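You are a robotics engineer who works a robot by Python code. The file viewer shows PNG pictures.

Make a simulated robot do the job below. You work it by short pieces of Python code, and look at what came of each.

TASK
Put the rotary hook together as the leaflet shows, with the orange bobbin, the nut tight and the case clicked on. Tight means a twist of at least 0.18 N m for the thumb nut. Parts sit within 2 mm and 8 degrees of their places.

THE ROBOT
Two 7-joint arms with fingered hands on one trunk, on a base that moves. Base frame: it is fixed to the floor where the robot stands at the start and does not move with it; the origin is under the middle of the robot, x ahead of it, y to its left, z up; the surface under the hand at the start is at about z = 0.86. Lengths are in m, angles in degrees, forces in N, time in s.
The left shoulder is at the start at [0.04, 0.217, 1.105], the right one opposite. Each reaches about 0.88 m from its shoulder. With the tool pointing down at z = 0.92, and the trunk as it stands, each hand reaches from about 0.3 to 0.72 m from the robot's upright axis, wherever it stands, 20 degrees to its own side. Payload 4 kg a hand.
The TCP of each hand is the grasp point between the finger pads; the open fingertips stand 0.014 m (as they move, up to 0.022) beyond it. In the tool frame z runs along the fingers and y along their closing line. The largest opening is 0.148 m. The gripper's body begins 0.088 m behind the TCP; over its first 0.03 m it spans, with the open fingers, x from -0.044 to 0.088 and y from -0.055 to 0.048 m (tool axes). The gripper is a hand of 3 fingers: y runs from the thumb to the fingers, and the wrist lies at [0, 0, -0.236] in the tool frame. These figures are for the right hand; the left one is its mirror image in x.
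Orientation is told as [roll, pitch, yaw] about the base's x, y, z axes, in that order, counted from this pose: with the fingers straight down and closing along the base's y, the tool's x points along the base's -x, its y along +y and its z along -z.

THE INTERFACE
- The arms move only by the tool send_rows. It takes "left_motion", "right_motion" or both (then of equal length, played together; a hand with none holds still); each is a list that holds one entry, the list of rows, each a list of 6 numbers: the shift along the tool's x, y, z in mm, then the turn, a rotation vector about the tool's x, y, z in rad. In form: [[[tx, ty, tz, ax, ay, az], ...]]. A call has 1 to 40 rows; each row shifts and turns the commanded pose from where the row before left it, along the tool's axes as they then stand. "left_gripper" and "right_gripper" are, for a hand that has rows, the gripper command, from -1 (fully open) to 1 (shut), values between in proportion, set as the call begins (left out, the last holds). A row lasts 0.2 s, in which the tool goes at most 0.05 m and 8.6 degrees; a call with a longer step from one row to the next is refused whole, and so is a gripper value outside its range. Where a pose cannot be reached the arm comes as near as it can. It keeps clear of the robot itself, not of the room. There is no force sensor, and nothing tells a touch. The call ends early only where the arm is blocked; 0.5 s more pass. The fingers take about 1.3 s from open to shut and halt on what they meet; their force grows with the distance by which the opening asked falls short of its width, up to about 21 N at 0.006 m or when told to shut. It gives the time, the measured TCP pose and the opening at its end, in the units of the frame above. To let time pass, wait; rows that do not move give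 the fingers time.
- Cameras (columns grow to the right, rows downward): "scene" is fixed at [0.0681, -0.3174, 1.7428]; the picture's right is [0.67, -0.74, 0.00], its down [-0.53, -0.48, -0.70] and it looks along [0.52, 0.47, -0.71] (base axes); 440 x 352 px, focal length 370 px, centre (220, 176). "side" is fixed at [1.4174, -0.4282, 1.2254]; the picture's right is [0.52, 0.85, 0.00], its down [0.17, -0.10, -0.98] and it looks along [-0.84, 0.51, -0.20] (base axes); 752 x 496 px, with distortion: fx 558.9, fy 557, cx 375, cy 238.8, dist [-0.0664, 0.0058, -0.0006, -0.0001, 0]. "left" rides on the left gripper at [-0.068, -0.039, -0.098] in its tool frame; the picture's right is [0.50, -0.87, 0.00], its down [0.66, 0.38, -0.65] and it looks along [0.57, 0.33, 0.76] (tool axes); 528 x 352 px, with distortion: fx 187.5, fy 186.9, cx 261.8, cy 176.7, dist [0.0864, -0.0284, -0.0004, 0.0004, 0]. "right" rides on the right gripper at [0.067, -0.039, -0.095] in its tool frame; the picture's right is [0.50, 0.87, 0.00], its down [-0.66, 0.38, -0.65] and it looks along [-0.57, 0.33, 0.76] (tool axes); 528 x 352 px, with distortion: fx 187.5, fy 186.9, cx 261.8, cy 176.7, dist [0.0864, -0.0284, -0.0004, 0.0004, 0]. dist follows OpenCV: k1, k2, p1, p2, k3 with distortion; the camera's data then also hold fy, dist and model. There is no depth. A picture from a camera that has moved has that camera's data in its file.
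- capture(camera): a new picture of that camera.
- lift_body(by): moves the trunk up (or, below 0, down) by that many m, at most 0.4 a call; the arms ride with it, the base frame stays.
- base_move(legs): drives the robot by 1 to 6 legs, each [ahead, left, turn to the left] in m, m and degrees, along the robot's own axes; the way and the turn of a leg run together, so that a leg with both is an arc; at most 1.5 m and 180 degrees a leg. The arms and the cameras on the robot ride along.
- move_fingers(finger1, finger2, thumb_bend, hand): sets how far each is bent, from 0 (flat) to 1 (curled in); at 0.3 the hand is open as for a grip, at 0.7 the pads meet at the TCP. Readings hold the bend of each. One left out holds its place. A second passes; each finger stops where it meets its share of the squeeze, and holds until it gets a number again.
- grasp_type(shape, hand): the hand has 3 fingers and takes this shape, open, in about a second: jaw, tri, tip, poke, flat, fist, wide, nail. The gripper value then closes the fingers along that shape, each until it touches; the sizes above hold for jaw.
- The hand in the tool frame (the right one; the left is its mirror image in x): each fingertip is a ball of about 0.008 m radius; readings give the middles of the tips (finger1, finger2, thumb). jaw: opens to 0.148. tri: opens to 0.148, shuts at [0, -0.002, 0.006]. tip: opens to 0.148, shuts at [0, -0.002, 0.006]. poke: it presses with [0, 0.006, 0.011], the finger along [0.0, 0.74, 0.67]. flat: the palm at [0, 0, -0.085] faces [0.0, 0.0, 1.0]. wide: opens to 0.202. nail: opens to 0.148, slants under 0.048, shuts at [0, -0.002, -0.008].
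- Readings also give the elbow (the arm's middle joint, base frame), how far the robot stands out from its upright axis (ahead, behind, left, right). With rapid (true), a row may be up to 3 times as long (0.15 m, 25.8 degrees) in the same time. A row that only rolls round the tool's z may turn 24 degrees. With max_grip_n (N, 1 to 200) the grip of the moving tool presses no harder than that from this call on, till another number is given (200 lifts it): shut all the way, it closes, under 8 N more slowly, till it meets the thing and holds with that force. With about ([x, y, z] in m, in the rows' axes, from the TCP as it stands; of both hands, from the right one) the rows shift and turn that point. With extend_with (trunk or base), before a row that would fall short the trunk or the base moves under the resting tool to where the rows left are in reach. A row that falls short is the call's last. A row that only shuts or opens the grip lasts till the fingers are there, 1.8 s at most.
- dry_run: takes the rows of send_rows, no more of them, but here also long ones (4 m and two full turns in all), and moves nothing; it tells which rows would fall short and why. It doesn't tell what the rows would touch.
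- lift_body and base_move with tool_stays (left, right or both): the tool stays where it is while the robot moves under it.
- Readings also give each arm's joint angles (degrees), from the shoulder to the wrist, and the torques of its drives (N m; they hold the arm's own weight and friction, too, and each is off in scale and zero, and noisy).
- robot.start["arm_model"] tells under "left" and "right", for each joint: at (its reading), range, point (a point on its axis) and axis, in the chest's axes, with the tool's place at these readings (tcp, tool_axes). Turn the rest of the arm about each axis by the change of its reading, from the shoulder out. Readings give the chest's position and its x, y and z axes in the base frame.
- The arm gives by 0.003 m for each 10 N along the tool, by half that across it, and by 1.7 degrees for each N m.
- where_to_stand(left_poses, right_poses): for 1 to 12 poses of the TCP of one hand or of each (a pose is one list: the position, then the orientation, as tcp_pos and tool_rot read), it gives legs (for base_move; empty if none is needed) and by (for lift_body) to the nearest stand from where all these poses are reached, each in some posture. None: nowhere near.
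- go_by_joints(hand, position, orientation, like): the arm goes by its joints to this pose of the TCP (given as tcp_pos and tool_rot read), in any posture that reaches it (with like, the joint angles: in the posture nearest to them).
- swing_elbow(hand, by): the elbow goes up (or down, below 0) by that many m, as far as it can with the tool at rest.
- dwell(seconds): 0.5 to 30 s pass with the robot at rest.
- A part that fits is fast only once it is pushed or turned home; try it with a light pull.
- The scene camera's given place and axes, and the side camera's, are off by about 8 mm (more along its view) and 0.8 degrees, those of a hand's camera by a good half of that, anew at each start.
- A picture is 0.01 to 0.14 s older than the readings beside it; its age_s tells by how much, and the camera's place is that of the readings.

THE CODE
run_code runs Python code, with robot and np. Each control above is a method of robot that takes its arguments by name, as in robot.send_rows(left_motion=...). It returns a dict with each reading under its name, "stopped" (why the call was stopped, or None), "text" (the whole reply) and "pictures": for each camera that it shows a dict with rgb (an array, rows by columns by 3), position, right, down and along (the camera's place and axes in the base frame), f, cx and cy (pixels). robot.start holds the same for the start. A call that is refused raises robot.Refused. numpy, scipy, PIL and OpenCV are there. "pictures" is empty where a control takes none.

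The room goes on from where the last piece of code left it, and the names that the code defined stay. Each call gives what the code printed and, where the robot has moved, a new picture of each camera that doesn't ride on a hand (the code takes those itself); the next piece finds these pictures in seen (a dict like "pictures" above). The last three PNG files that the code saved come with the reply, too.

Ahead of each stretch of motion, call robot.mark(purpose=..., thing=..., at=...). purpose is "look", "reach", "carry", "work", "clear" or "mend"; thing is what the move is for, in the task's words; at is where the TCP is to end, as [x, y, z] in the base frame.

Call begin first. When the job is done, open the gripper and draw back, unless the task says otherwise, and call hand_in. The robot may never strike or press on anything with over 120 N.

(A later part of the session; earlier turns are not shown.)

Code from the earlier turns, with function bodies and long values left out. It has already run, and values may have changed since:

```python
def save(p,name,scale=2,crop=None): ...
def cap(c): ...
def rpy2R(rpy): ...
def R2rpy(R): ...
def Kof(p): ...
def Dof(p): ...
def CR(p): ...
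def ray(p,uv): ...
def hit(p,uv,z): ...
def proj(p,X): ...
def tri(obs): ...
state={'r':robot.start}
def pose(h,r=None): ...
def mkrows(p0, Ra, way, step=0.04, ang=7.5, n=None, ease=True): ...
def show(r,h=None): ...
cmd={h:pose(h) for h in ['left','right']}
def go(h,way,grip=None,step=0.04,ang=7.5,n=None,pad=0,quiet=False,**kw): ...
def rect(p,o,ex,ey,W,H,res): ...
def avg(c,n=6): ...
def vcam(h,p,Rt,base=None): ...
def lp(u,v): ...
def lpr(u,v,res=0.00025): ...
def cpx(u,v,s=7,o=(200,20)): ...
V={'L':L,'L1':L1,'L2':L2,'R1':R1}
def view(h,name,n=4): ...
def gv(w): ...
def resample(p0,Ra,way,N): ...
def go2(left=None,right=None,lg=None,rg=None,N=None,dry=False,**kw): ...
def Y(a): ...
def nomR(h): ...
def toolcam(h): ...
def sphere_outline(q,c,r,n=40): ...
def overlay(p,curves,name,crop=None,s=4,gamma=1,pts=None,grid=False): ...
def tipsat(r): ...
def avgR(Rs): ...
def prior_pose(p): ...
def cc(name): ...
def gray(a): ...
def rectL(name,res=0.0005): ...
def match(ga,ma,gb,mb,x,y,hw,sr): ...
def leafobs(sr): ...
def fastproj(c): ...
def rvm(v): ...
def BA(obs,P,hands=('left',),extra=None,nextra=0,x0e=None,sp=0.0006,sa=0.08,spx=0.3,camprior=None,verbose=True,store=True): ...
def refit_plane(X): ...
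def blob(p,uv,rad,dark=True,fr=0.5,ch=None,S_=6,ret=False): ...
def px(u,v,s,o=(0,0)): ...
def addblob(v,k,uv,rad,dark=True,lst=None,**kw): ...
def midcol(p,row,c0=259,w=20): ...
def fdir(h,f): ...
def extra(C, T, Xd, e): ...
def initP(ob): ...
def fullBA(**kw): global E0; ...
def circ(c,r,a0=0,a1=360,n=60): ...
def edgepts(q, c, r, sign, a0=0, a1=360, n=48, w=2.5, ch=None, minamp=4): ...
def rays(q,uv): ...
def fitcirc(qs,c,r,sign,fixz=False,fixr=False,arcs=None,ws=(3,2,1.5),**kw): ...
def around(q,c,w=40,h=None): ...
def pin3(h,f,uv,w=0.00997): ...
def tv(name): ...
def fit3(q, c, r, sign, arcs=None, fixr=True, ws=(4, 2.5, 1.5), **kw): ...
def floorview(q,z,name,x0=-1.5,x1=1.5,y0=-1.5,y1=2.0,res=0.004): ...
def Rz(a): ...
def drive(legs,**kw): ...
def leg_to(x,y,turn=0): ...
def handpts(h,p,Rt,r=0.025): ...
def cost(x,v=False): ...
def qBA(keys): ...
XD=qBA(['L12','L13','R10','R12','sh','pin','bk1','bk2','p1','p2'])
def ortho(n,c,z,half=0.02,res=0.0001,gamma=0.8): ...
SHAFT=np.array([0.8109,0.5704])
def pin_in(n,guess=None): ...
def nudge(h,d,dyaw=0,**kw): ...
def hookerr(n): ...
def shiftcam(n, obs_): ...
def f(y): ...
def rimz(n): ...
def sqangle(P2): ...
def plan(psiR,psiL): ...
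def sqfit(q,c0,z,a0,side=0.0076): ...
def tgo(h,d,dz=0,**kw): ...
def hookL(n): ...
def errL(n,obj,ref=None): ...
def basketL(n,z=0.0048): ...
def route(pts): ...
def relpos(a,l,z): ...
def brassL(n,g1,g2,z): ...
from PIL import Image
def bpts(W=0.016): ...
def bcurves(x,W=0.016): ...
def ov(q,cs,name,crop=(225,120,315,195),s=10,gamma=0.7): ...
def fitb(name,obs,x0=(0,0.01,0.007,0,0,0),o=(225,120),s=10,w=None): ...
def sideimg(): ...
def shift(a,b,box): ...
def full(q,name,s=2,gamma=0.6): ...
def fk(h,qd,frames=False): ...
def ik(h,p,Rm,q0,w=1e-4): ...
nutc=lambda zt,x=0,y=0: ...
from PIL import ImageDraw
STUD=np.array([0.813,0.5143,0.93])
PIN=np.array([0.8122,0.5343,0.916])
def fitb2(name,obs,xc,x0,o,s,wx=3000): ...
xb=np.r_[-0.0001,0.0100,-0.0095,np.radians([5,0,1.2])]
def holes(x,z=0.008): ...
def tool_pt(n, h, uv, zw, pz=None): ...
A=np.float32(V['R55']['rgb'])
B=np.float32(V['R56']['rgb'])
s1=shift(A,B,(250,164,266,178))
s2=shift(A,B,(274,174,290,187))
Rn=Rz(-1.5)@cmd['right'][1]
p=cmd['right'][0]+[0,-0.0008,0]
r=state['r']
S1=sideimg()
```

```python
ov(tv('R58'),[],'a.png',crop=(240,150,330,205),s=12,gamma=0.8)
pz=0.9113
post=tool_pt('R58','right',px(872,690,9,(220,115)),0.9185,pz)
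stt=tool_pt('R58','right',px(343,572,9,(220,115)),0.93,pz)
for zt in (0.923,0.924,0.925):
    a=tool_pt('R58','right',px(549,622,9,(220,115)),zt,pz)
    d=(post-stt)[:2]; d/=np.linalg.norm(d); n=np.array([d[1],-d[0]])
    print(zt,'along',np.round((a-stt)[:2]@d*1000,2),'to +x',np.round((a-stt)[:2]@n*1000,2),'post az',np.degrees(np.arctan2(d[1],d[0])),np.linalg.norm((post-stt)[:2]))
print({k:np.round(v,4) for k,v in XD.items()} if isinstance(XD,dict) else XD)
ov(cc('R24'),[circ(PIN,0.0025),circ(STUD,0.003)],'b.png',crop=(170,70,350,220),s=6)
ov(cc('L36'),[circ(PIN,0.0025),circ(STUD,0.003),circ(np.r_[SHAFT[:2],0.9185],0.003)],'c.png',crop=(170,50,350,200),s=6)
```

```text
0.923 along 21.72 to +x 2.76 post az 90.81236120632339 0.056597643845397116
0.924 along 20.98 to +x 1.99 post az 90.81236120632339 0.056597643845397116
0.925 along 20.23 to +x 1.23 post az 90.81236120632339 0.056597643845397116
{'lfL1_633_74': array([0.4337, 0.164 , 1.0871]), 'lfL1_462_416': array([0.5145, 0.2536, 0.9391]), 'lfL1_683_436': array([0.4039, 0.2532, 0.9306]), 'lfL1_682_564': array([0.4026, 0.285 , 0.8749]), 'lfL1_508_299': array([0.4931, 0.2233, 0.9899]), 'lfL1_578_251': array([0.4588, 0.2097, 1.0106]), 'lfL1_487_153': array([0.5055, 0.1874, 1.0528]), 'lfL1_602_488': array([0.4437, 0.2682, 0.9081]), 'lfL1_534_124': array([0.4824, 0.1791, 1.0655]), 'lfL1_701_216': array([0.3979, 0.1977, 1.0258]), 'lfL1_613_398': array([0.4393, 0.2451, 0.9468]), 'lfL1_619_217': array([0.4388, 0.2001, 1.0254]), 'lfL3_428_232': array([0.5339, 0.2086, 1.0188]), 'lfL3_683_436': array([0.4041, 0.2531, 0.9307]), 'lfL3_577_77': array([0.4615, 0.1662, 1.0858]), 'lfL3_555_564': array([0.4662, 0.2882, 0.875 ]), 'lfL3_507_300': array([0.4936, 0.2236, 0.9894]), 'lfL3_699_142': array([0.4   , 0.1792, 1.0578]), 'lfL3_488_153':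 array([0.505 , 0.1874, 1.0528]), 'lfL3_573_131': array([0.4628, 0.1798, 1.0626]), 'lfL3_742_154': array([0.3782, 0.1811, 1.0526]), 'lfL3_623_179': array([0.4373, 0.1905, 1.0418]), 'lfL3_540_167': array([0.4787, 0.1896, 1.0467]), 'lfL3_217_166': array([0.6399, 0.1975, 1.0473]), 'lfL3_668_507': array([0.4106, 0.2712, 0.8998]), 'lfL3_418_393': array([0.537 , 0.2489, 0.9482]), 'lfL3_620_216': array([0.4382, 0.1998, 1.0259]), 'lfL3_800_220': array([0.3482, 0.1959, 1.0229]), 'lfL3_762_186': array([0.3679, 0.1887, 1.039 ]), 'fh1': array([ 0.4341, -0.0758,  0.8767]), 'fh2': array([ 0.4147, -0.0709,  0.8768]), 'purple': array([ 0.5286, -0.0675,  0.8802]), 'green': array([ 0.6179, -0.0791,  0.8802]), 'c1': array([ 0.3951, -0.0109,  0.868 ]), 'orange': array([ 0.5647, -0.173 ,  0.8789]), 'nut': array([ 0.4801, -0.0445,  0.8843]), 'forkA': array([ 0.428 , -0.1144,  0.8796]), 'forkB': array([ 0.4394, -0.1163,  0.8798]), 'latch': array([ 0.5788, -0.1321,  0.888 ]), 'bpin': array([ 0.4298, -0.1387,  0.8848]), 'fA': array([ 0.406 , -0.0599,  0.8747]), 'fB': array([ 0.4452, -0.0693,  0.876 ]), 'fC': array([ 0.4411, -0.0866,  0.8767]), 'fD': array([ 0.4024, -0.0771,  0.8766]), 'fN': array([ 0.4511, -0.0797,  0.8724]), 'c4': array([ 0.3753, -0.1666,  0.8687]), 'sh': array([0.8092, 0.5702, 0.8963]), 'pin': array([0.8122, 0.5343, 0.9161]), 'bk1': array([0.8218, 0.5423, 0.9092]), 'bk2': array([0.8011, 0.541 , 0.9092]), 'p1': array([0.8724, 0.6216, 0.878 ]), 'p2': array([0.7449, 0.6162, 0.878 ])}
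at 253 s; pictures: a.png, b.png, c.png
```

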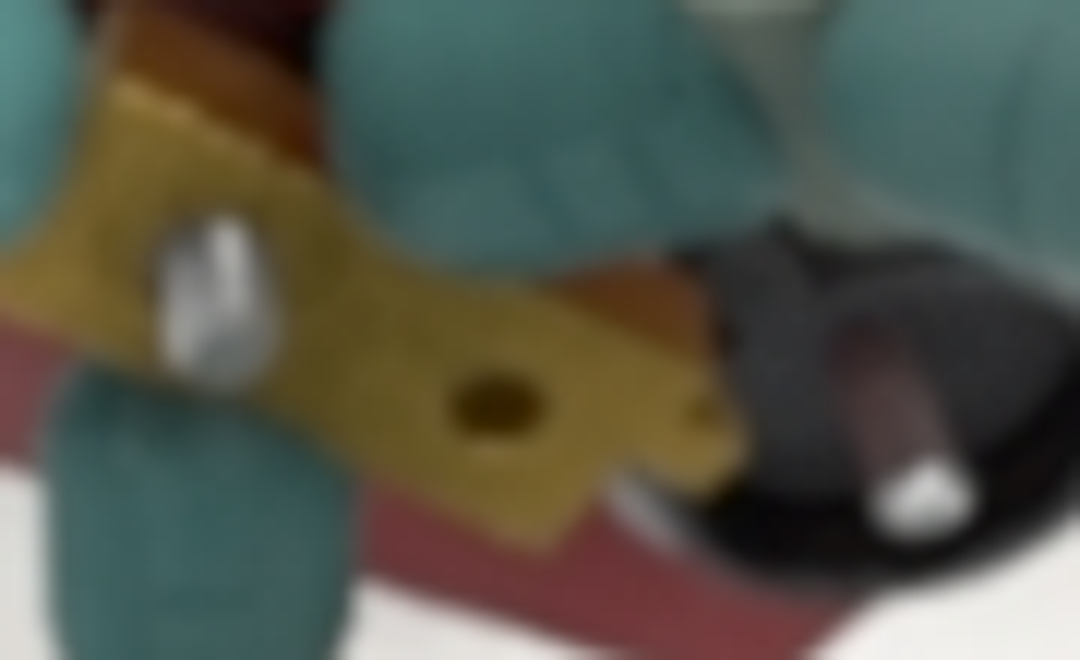

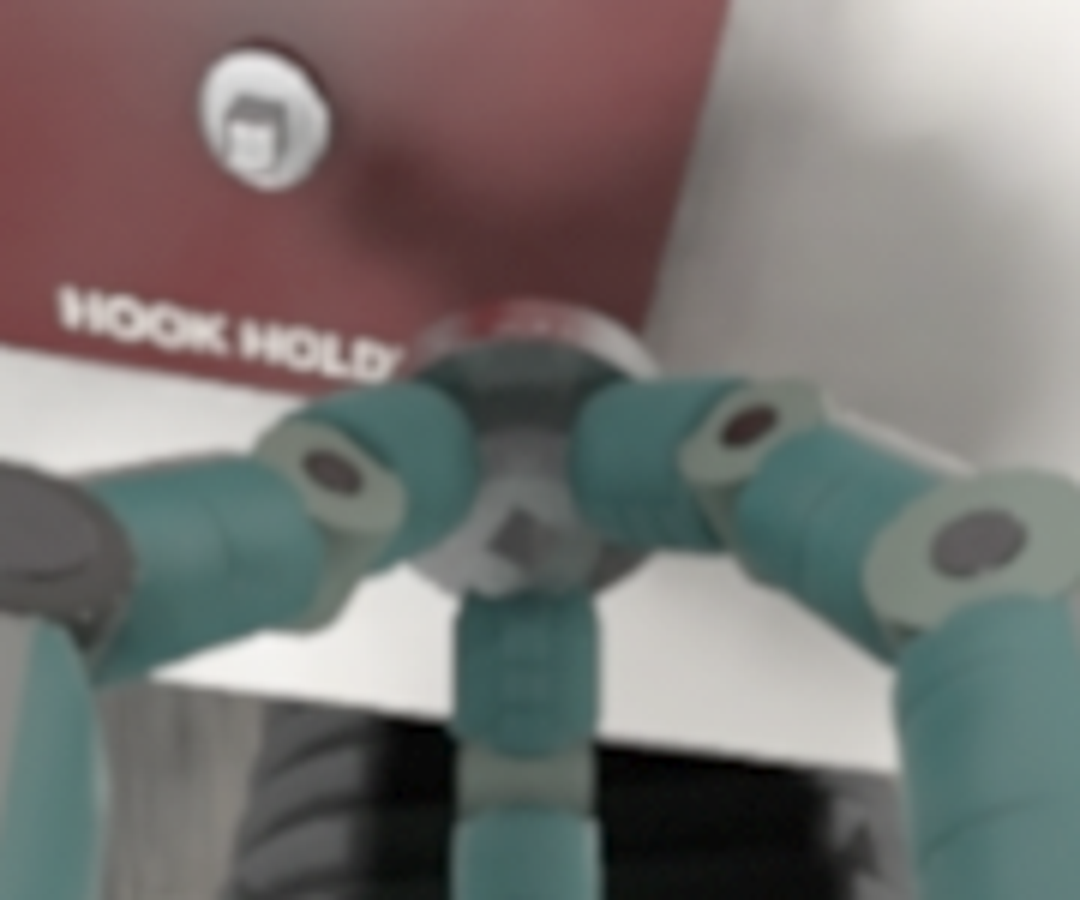

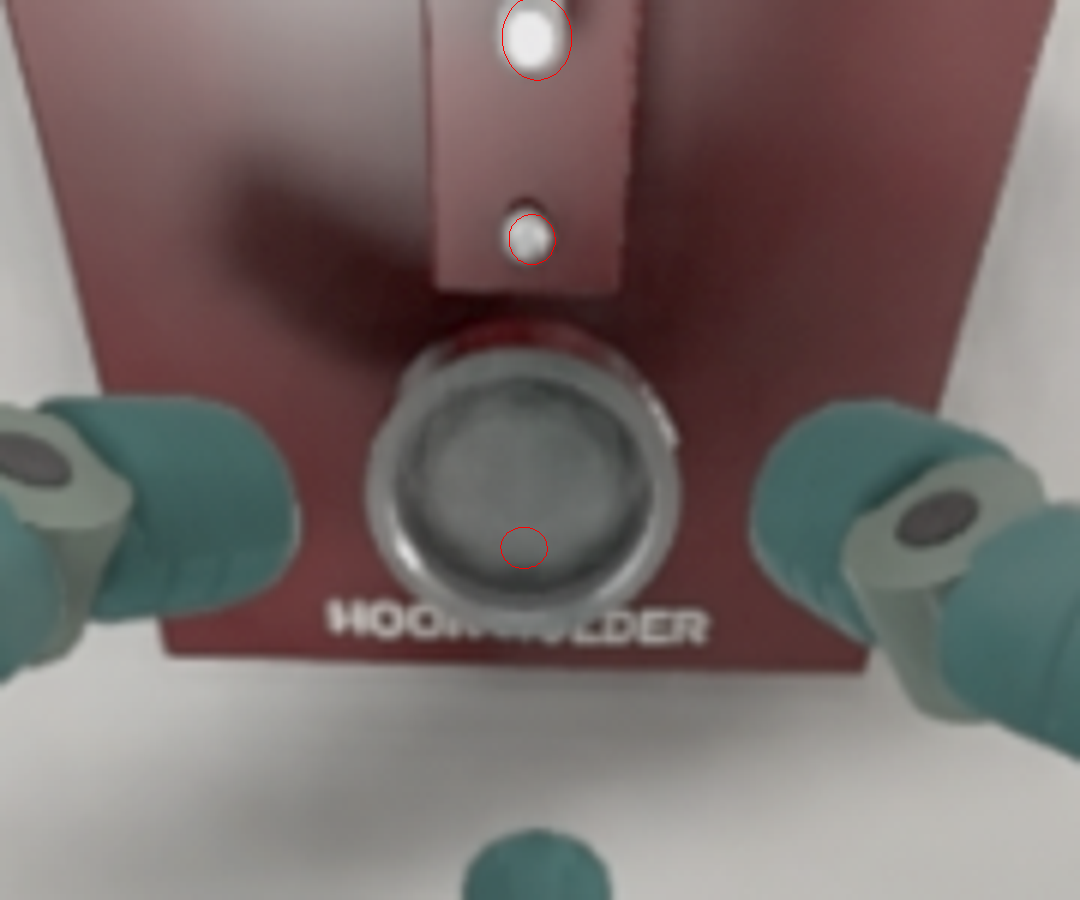

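```python
for n,pz,up,us,uh in [('R57',0.9157,(838,665),(327,527),(552,588)),('R58',0.9113,(872,690),(343,572),(549,622))]:
  for zp in (0.9185,0.920):
    post=tool_pt(n,'right',px(*up,9,(220,115)),zp,pz)
    stt=tool_pt(n,'right',px(*us,9,(220,115)),0.93,pz)
    d=(post-stt)[:2]; d/=np.linalg.norm(d); nn=np.array([d[1],-d[0]])
    out=[]
    for zt in (0.924,0.925,0.926,0.927):
        a=tool_pt(n,'right',px(*uh,9,(220,115)),zt,pz)
        out.append((zt,round((a-stt)[:2]@d*1000,2),round((a-stt)[:2]@nn*1000,2)))
    print(n,zp,out,'post',round(np.degrees(np.arctan2(d[1],d[0])),1),round(np.linalg.norm((post-stt)[:2])*1000,1))
ov(tv('R57'),[],'a.png',crop=(240,150,330,205),s=12,gamma=0.8)
print([n for n in V if n.startswith('L4')])
ov(cc('L45'),[circ(PIN,0.0025),circ(STUD,0.003),circ(np.r_[SHAFT[:2],0.9185],0.003)],'c.png',crop=(190,40,330,180),s=7)
```

```text
R57 0.9185 [(0.924, np.float64(23.14), np.float64(1.13)), (0.925, np.float64(22.39), np.float64(0.42)), (0.926, np.float64(21.64), np.float64(-0.29)), (0.927, np.float64(20.9), np.float64(-1.0))] post 88.9 56.9
R57 0.92 [(0.924, np.float64(23.11), np.float64(1.54)), (0.925, np.float64(22.38), np.float64(0.82)), (0.926, np.float64(21.65), np.float64(0.1)), (0.927, np.float64(20.91), np.float64(-0.63))] post 90.0 55.4
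R58 0.9185 [(0.924, np.float64(20.98), np.float64(1.99)), (0.925, np.float64(20.23), np.float64(1.23)), (0.926, np.float64(19.49), np.float64(0.46)), (0.927, np.float64(18.74), np.float64(-0.31))] post 90.8 56.6
R58 0.92 [(0.924, np.float64(20.94), np.float64(2.4)), (0.925, np.float64(20.21), np.float64(1.62)), (0.926, np.float64(19.47), np.float64(0.83)), (0.927, np.float64(18.74), np.float64(0.05))] post 91.9 55.0
['L4', 'L40', 'L41', 'L42', 'L43', 'L44', 'L45', 'L46', 'L47', 'L48', 'L49']
at 253 s; pictures: a.png, c.png
```

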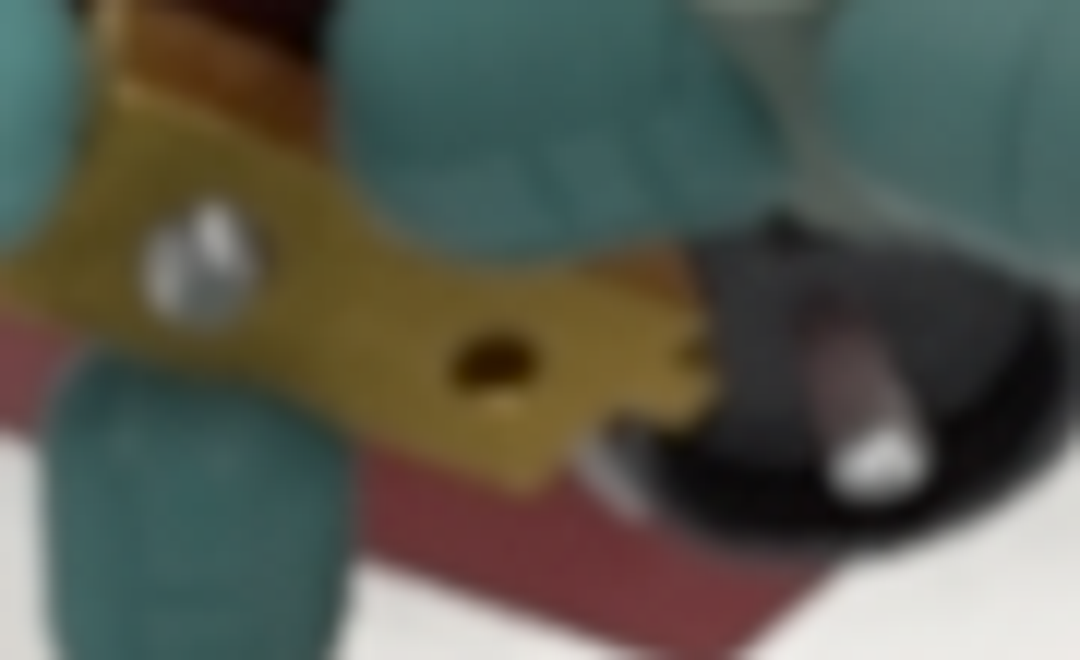

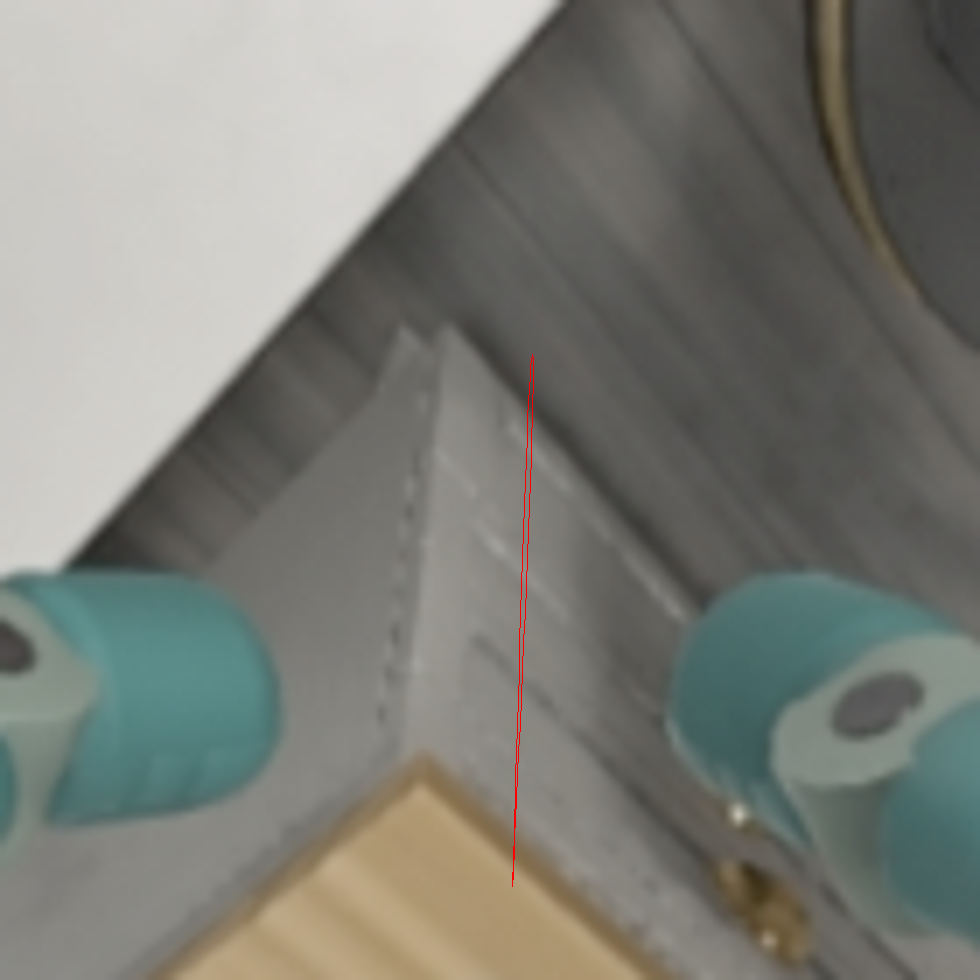

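```python
lst=[]
for n in V:
    try:
        qq=cc(n); d=PIN-np.array(qq['position'])
        if d@np.array(qq['along'])<=0.03: continue
        u=proj(qq,PIN[None])[0]; H,Wd=qq['rgb'].shape[:2]
        if 5<u[0]<Wd-5 and 5<u[1]<H-5 and np.linalg.norm(d)<0.4:
            lst.append((n,round(np.linalg.norm(d),3),round(np.degrees(np.arccos(-d[2]/np.linalg.norm(d)))),round(np.degrees(np.arctan2(-d[1],-d[0]))),np.round(u).tolist()))
    except Exception as e: pass
for l in lst: print(l)
```

```text
('L12', np.float64(0.276), 44, 0, [499.0, 14.0])
('R10', np.float64(0.238), 27, 132, [229.0, 122.0])
('L13', np.float64(0.22), 50, -12, [522.0, 21.0])
('L14', np.float64(0.221), 50, -12, [520.0, 22.0])
('R12', np.float64(0.166), 18, -70, [268.0, 92.0])
('R13', np.float64(0.126), 23, -70, [270.0, 114.0])
('L15', np.float64(0.22), 50, -12, [522.0, 21.0])
('R14', np.float64(0.115), 25, -69, [271.0, 120.0])
('L16', np.float64(0.22), 50, -12, [522.0, 21.0])
('R15', np.float64(0.11), 26, -69, [272.0, 124.0])
('L17', np.float64(0.22), 50, -12, [522.0, 21.0])
('R16', np.float64(0.11), 26, -69, [272.0, 125.0])
('L18', np.float64(0.22), 50, -12, [522.0, 21.0])
('R17', np.float64(0.113), 26, -70, [271.0, 123.0])
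('L19', np.float64(0.22), 50, -12, [522.0, 21.0])
('R18', np.float64(0.105), 28, -71, [270.0, 130.0])
('L20', np.float64(0.22), 50, -12, [522.0, 21.0])
('R19', np.float64(0.106), 28, -71, [270.0, 130.0])
('L21', np.float64(0.221), 50, -12, [520.0, 20.0])
('R20', np.float64(0.107), 27, -69, [272.0, 127.0])
('L22', np.float64(0.221), 50, -12, [520.0, 20.0])
('R21', np.float64(0.156), 15, -139, [204.0, 45.0])
('R22', np.float64(0.103), 22, -141, [178.0, 59.0])
('R23', np.float64(0.105), 22, -140, [180.0, 60.0])
('R24', np.float64(0.153), 15, -139, [205.0, 44.0])
('R25', np.float64(0.163), 51, -148, [450.0, 26.0])
('L26', np.float64(0.244), 45, 23, [154.0, 146.0])
('L27', np.float64(0.297), 36, 22, [132.0, 178.0])
('L28', np.float64(0.267), 30, 25, [100.0, 226.0])
('L29', np.float64(0.259), 26, 26, [85.0, 244.0])
('L30', np.float64(0.259), 26, 26, [86.0, 243.0])
('R30', np.float64(0.237), 43, -151, [516.0, 6.0])
('L31', np.float64(0.259), 26, 26, [86.0, 243.0])
('L32', np.float64(0.157), 14, -92, [255.0, 82.0])
('L33', np.float64(0.114), 20, -87, [258.0, 105.0])
('L34', np.float64(0.105), 22, -87, [258.0, 112.0])
('L35', np.float64(0.1), 23, -88, [257.0, 116.0])
('L36', np.float64(0.136), 16, -87, [258.0, 89.0])
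('L41', np.float64(0.146), 15, -92, [257.0, 87.0])
('L42', np.float64(0.12), 20, -90, [258.0, 103.0])
('L43', np.float64(0.112), 22, -90, [257.0, 112.0])
('L44', np.float64(0.13), 18, -90, [258.0, 98.0])
('R54', np.float64(0.175), 36, -133, [276.0, 147.0])
('R55', np.float64(0.158), 39, -133, [276.0, 158.0])
('R56', np.float64(0.151), 41, -133, [277.0, 163.0])
('R57', np.float64(0.145), 43, -134, [277.0, 170.0])
('R58', np.float64(0.141), 44, -134, [280.0, 173.0])
at 253 s; pictures: none, as the robot has not moved
```

```python
def tile(n,cs,ctr,half=22,s=10,gamma=0.8):
    qq=cc(n); c=proj(qq,np.array(ctr)[None])[0].astype(int)
    crop=(c[0]-half,c[1]-half,c[0]+half,c[1]+half)
    im=Image.fromarray(np.uint8(255*(np.clip(qq['rgb'],0,255)/255.)**gamma)).crop(crop).resize((2*half*s,2*half*s),Image.BICUBIC)
    d=ImageDraw.Draw(im); d.text((3,3),n,fill=(255,255,0))
    for cv in cs:
        uv=(proj(qq,np.array(cv))-np.array(crop[:2])+0.5)*s
        d.line([tuple(x) for x in uv],fill=(0,255,0),width=1)
    return np.array(im)
cs=[circ(PIN,0.0022),circ(np.r_[PIN[:2],0.909],0.0022),circ(STUD,0.003),circ(np.r_[STUD[:2],0.909],0.003)]
ctr=[0.8125,0.527,0.916]
T=[tile(n,cs,ctr,half=26,s=9) for n in ['L26','R10','R25','R18','L35','L43']]
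Image.fromarray(np.vstack([np.hstack(T[:3]),np.hstack(T[3:])])).save('a.png')
T=[tile(n,[],ctr,half=26,s=9) for n in ['L26','R10','R25','R18','L35','L43']]
Image.fromarray(np.vstack([np.hstack(T[:3]),np.hstack(T[3:])])).save('b.png')
```

```text
at 253 s; pictures: a.png, b.png
```

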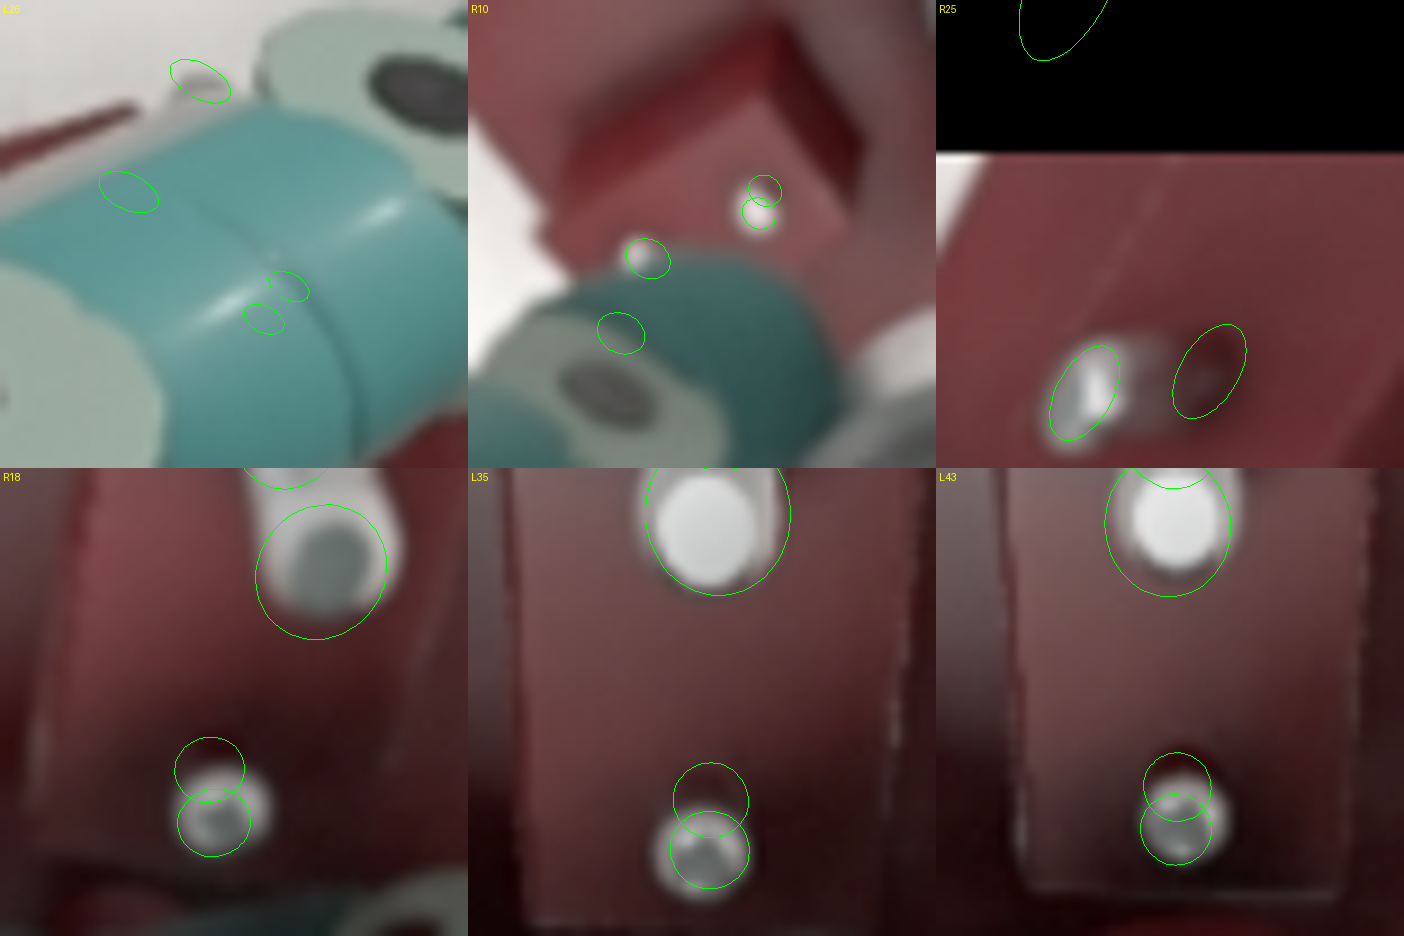

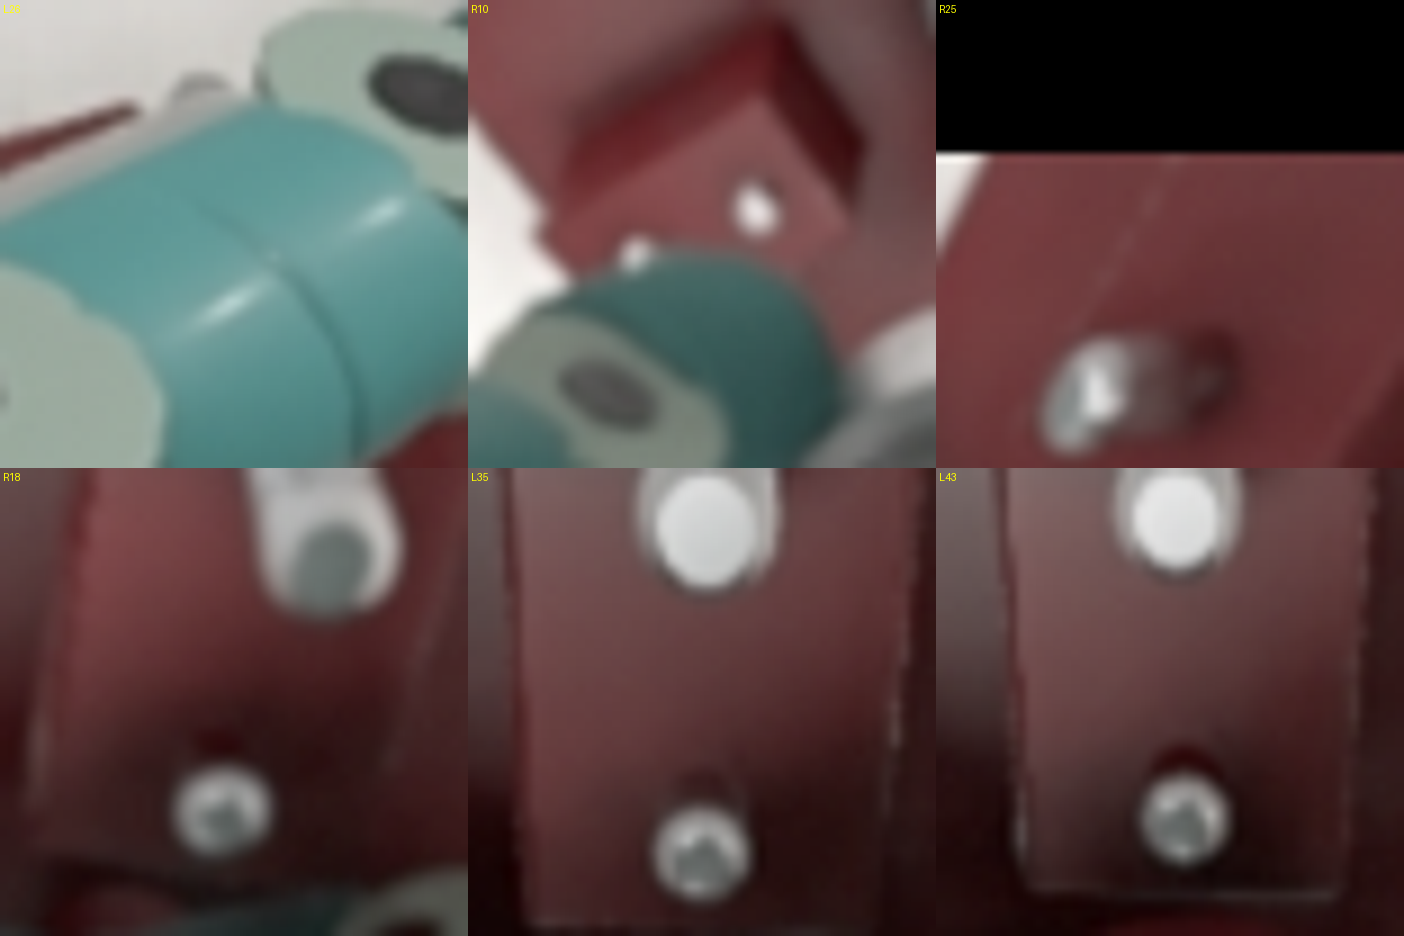

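```python
robot.mark(purpose='work',thing='brass finger',at=[0.813,0.515,0.907])
nudge('right',[0,-0.0004,0.0025],pad=1)
r=state['r']; print(r['right_fingertips'],r['right_joint torques'])
view('right','R59'); ov(tv('R59'),bcurves(xb),'a.png',crop=(220,115,330,205),s=9)
def darkc(n,u0,rad=5):
    g=np.float32(V[n]['rgb'])[...,:2].mean(2)
    u=np.array(u0,float)
    for _ in range(4):
        yy,xx=np.mgrid[int(u[1])-rad:int(u[1])+rad+2,int(u[0])-rad-1:int(u[0])+rad+3]
        p=g[yy,xx]; w=np.clip(np.percentile(p,60)*0.75-p,0,None)
        u=np.array([(w*xx).sum(),(w*yy).sum()])/w.sum()
    return u
for n in ['R55','R56','R57','R58','R59']: print(n,np.round(darkc(n,(281,181.5)),2))
```

```text
right [0.8144, 0.5155, 0.9139] [4.8, 0.0, 2.1] w 0.0203 j [87.4, 9.1, -88.0, 67.0, -124.7, 111.5, 40.4] el [0.5447, 0.5841, 1.1508]
t 253.3 stopped None base [0.6293, 1.0538, -69.4] chest [0.6305, 1.0434, 1.1662]
[[0.0153, 0.0075, -0.0092], [-0.0149, 0.0072, -0.0088], [-0.0009, -0.0171, -0.0091]] [18.75, -0.45, 3.8, 0.6, 0.43, 0.6, 0.01]
R59 cam in tool [ 0.069  -0.0405 -0.0949] tcp-cmd [ 0.0007 -0.0009  0.0002]
R55 [281.19 180.1 ]
R56 [281.53 179.76]
R57 [280.75 179.73]
R58 [280.84 183.31]
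R59 [281.27 182.12]
at 253 s; pictures: scene, side, a.png
```

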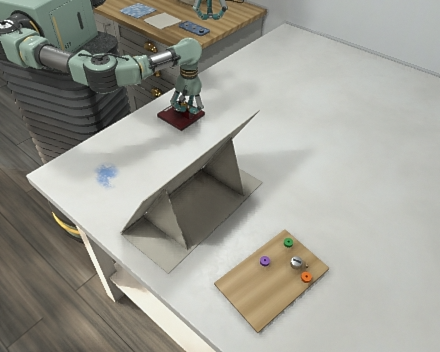

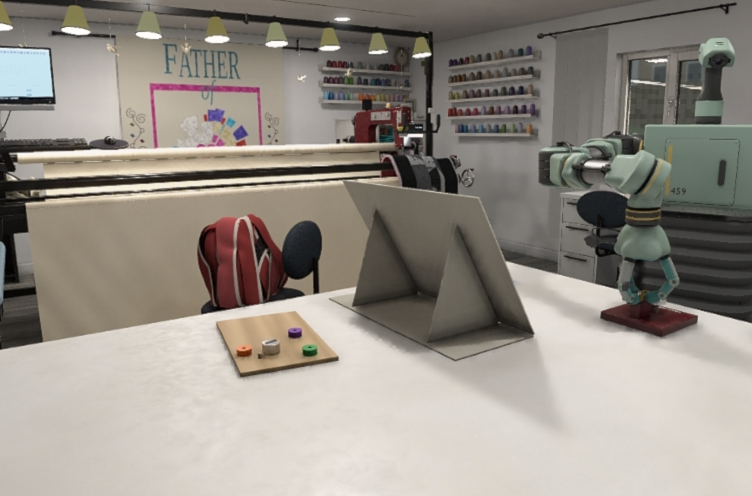

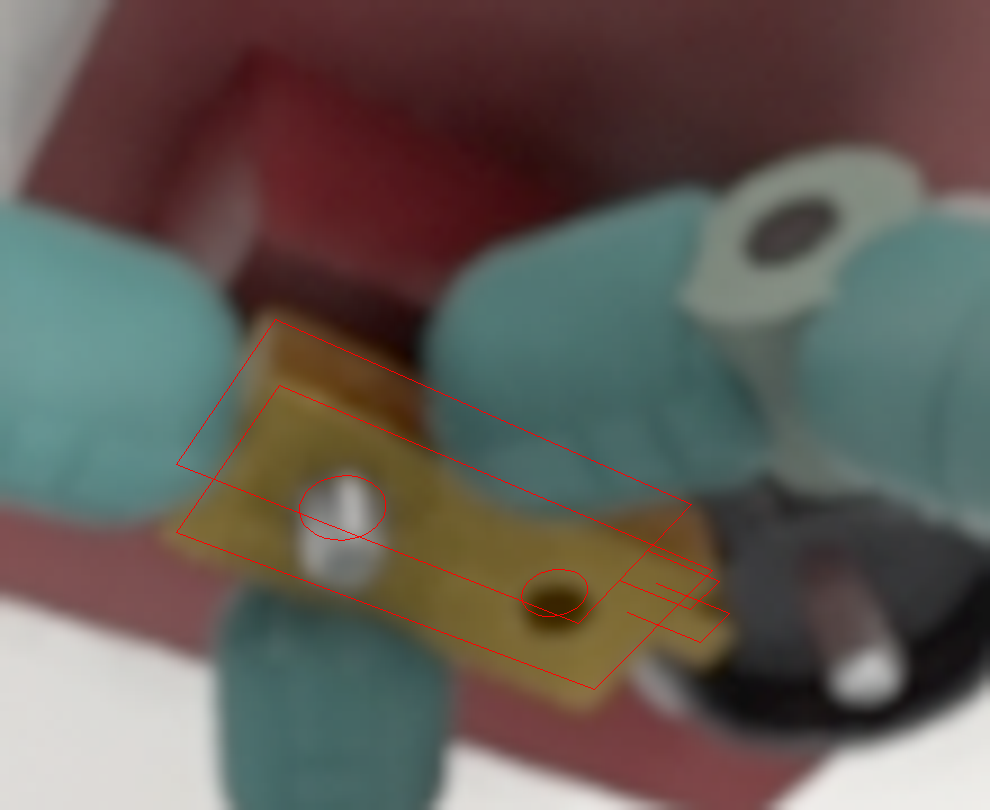

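```python
nudge('right',[0,0,0],dyaw=3.0,ang=1.0,pad=1)
r=state['r']; print(r['right_fingertips'],r['right_joint torques'])
view('right','R60'); ov(tv('R60'),bcurves(xb),'a.png',crop=(220,115,330,205),s=9)
print(np.round(darkc('R60',(281,181.5)),2))
```

```text
right [0.814, 0.5157, 0.9135] [5.1, 0.2, 5.2] w 0.0203 j [87.9, 8.7, -88.8, 66.3, -124.0, 111.6, 37.0] el [0.5452, 0.5838, 1.1541]
t 254.7 stopped None base [0.6292, 1.0538, -69.4] chest [0.6304, 1.0435, 1.1662]
[[0.0153, 0.0075, -0.0092], [-0.0158, 0.007, -0.0075], [0.0003, -0.0182, -0.0091]] [18.5, -0.77, 4.32, 0.5, 0.33, 0.41, -0.01]
R60 cam in tool [ 0.0684 -0.0397 -0.0956] tcp-cmd [ 0.0003 -0.0007 -0.0002]
[280.9  181.94]
at 255 s; pictures: scene, side, a.png
```

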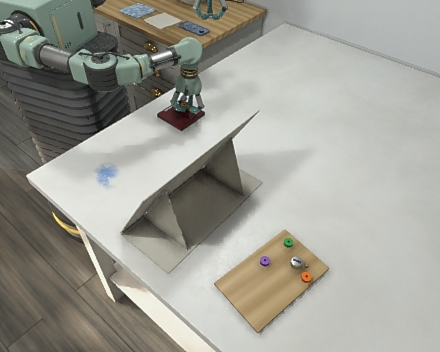

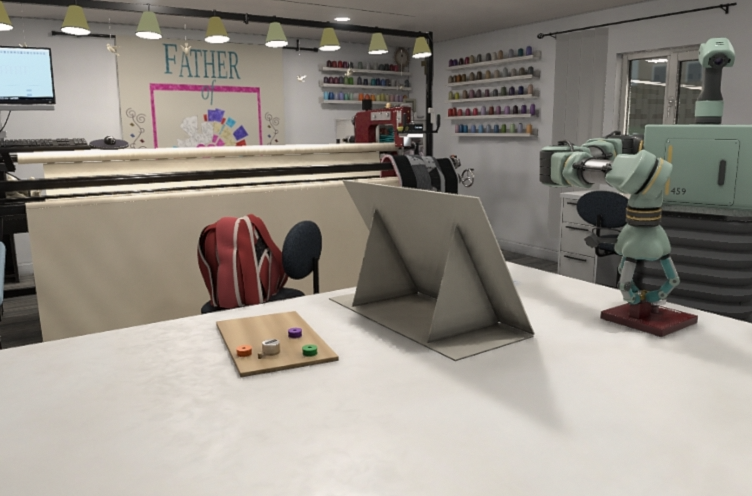

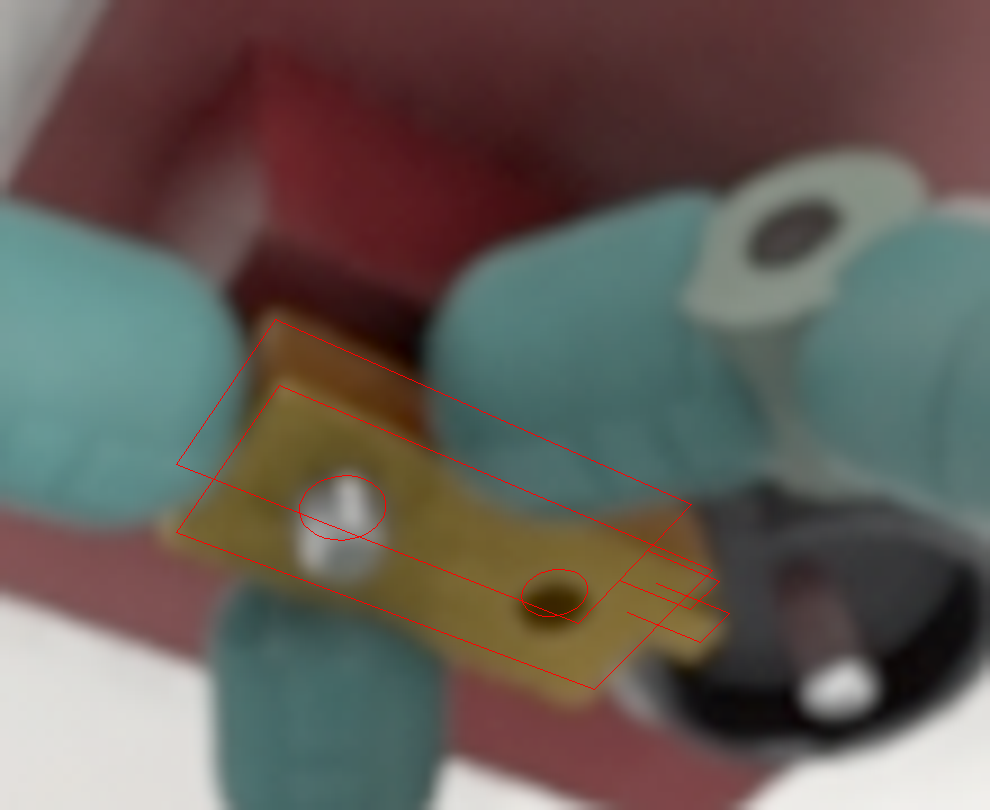

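```python
nudge('right',[0,0,0],dyaw=-1.3,grip=gv(0.040),pad=3)
r=state['r']; print(r['right_fingertips'],r['right_joint torques'])
view('right','R61'); ov(tv('R61'),[],'a.png',crop=(220,115,340,215),s=9)
S1=sideimg();Image.fromarray(np.uint8(np.clip(S1,0,255))).crop((605,255,685,325)).resize((960,840),Image.BICUBIC).save('c.png')
```

```text
right [0.8142, 0.5162, 0.913] [5.2, 0.3, 3.7] w 0.0384 j [87.7, 8.8, -88.6, 66.4, -124.2, 111.7, 38.5] el [0.5498, 0.5845, 1.1548]
t 256.0 stopped None base [0.6293, 1.0538, -69.4] chest [0.6316, 1.0453, 1.1652]
[[0.0242, 0.0142, -0.008], [-0.0247, 0.0136, -0.0081], [-0.0003, -0.0282, -0.0077]] [19.98, 0.14, 3.98, -0.03, -0.06, 0.28, 0.04]
R61 cam in tool [ 0.0671 -0.0399 -0.0966] tcp-cmd [ 0.0005 -0.0002 -0.0007]
at 256 s; pictures: scene, side, a.png, c.png
```

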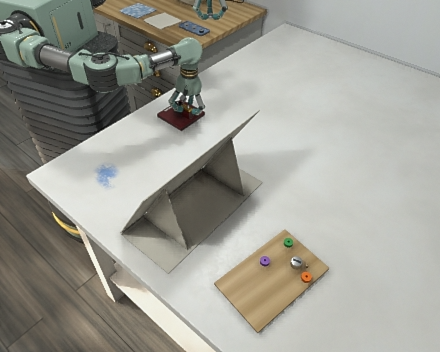

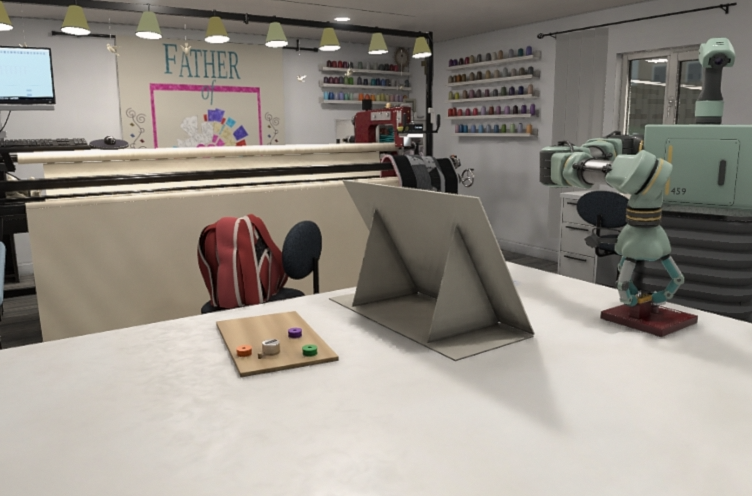

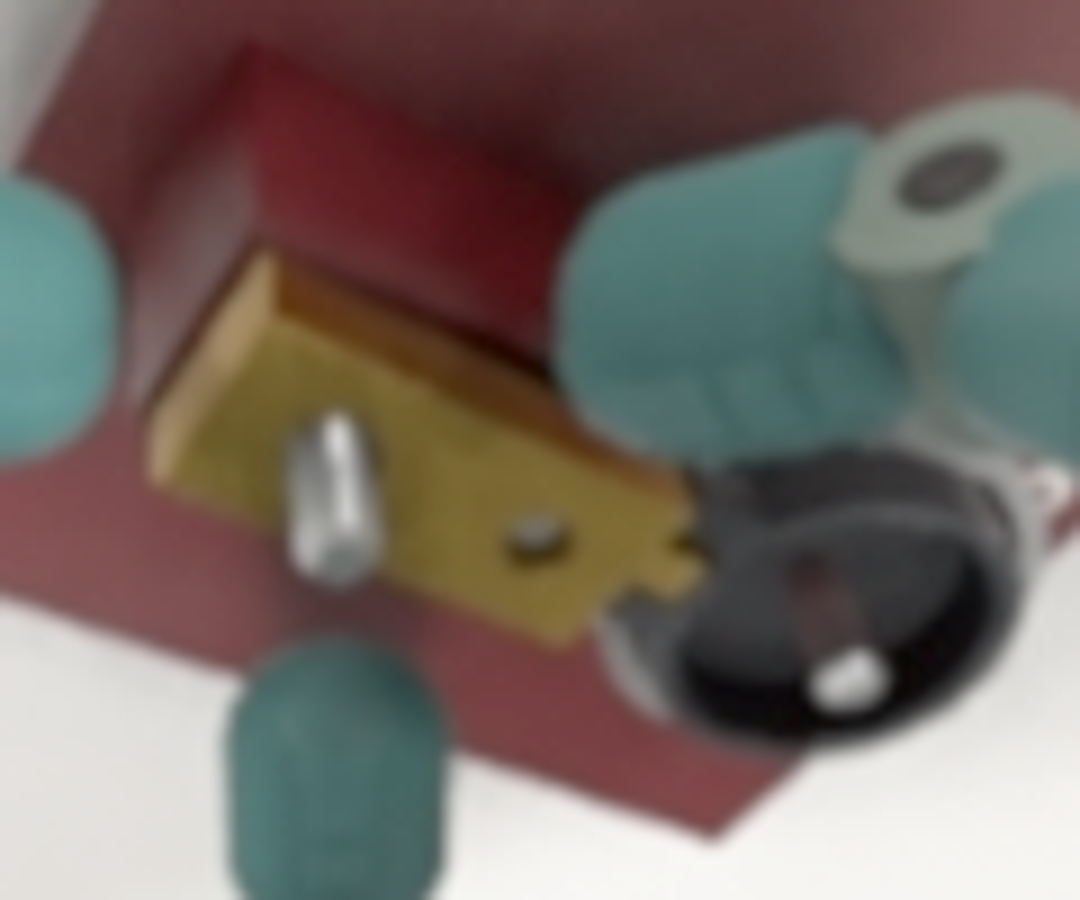

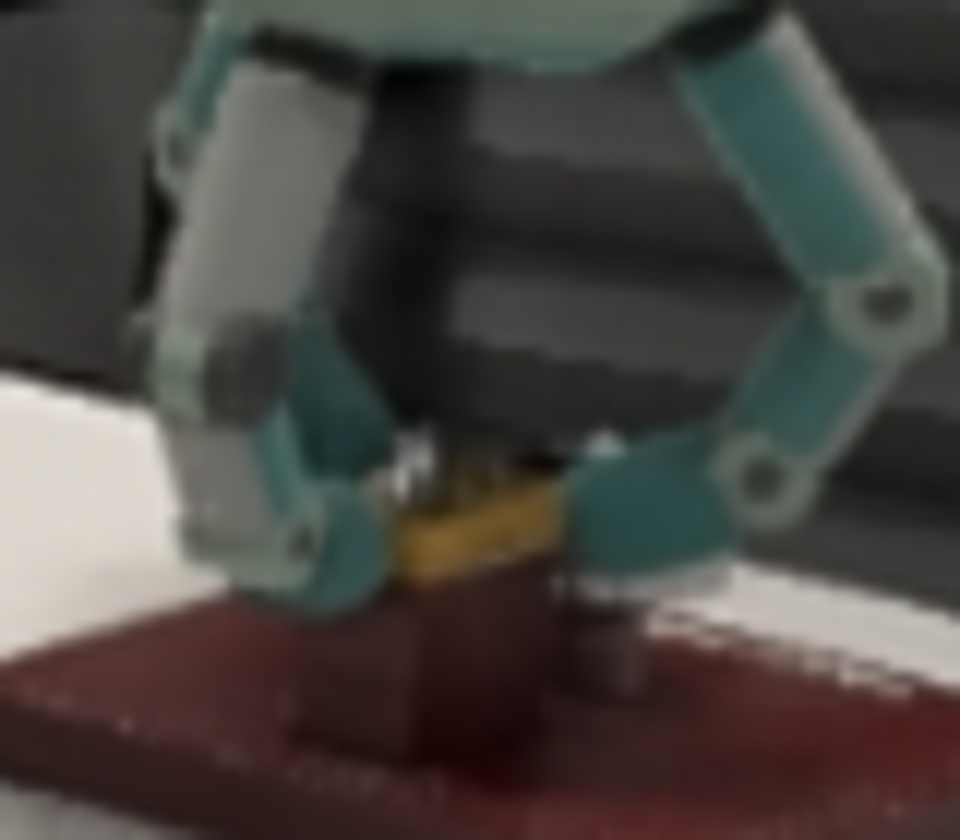

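```python
def bworld(z=0.917):
    Rw=Y(2.4); c=np.r_[(STUD[:2]+PIN[:2])/2,z]
    return [cv@Rw.T+c for cv in bcurves(np.zeros(6))]
ov(cc('R61'),bworld(),'a.png',crop=(220,115,340,215),s=9)
print(V['L28'].keys())
for n in ['L26','L27','L28','L29','L30','L31','R25','R26','R27','R28','R29','R30']:
    v=V[n]
    pp=prior_pose(v)
    print(n,[np.round(np.array(x),3).tolist() for x in pp] if isinstance(pp,(tuple,list)) else pp)
```

```text
dict_keys(['position', 'right', 'down', 'along', 'f', 'cx', 'cy', 'fy', 'dist', 'model', 'age_s', 'rgb', 'tcp', 'Rt', 'hand', 'tips', 'cmd'])
L26 [[0.865, 0.614, 1.029], [[-0.344, 0.138, -0.929], [0.905, -0.216, -0.367], [-0.252, -0.966, -0.05]]]
L27 [[0.867, 0.613, 1.097], [[-0.344, 0.14, -0.928], [0.905, -0.216, -0.368], [-0.252, -0.966, -0.052]]]
L28 [[0.823, 0.6, 1.096], [[-0.359, 0.062, -0.931], [0.882, -0.303, -0.36], [-0.305, -0.951, 0.054]]]
L29 [[0.804, 0.593, 1.097], [[-0.358, 0.062, -0.932], [0.883, -0.302, -0.359], [-0.303, -0.951, 0.054]]]
L30 [[0.804, 0.593, 1.097], [[-0.358, 0.062, -0.932], [0.883, -0.302, -0.359], [-0.303, -0.951, 0.054]]]
L31 [[0.804, 0.593, 1.097], [[-0.358, 0.062, -0.932], [0.883, -0.302, -0.359], [-0.303, -0.951, 0.054]]]
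R25 [[0.779, 0.583, 1.027], [[0.249, -0.262, 0.932], [-0.744, 0.565, 0.358], [-0.62, -0.782, -0.054]]]
R26 [[0.78, 0.583, 1.096], [[0.249, -0.263, 0.932], [-0.742, 0.567, 0.358], [-0.623, -0.78, -0.054]]]
R27 [[0.779, 0.582, 1.096], [[0.249, -0.262, 0.932], [-0.742, 0.567, 0.358], [-0.622, -0.781, -0.053]]]
R28 [[0.779, 0.582, 1.096], [[0.248, -0.26, 0.933], [-0.744, 0.566, 0.356], [-0.621, -0.782, -0.053]]]
R29 [[0.779, 0.582, 1.096], [[0.248, -0.26, 0.933], [-0.744, 0.566, 0.356], [-0.621, -0.782, -0.053]]]
R30 [[0.746, 0.57, 1.098], [[0.248, -0.261, 0.933], [-0.743, 0.566, 0.356], [-0.621, -0.782, -0.053]]]
at 256 s; pictures: a.png
```

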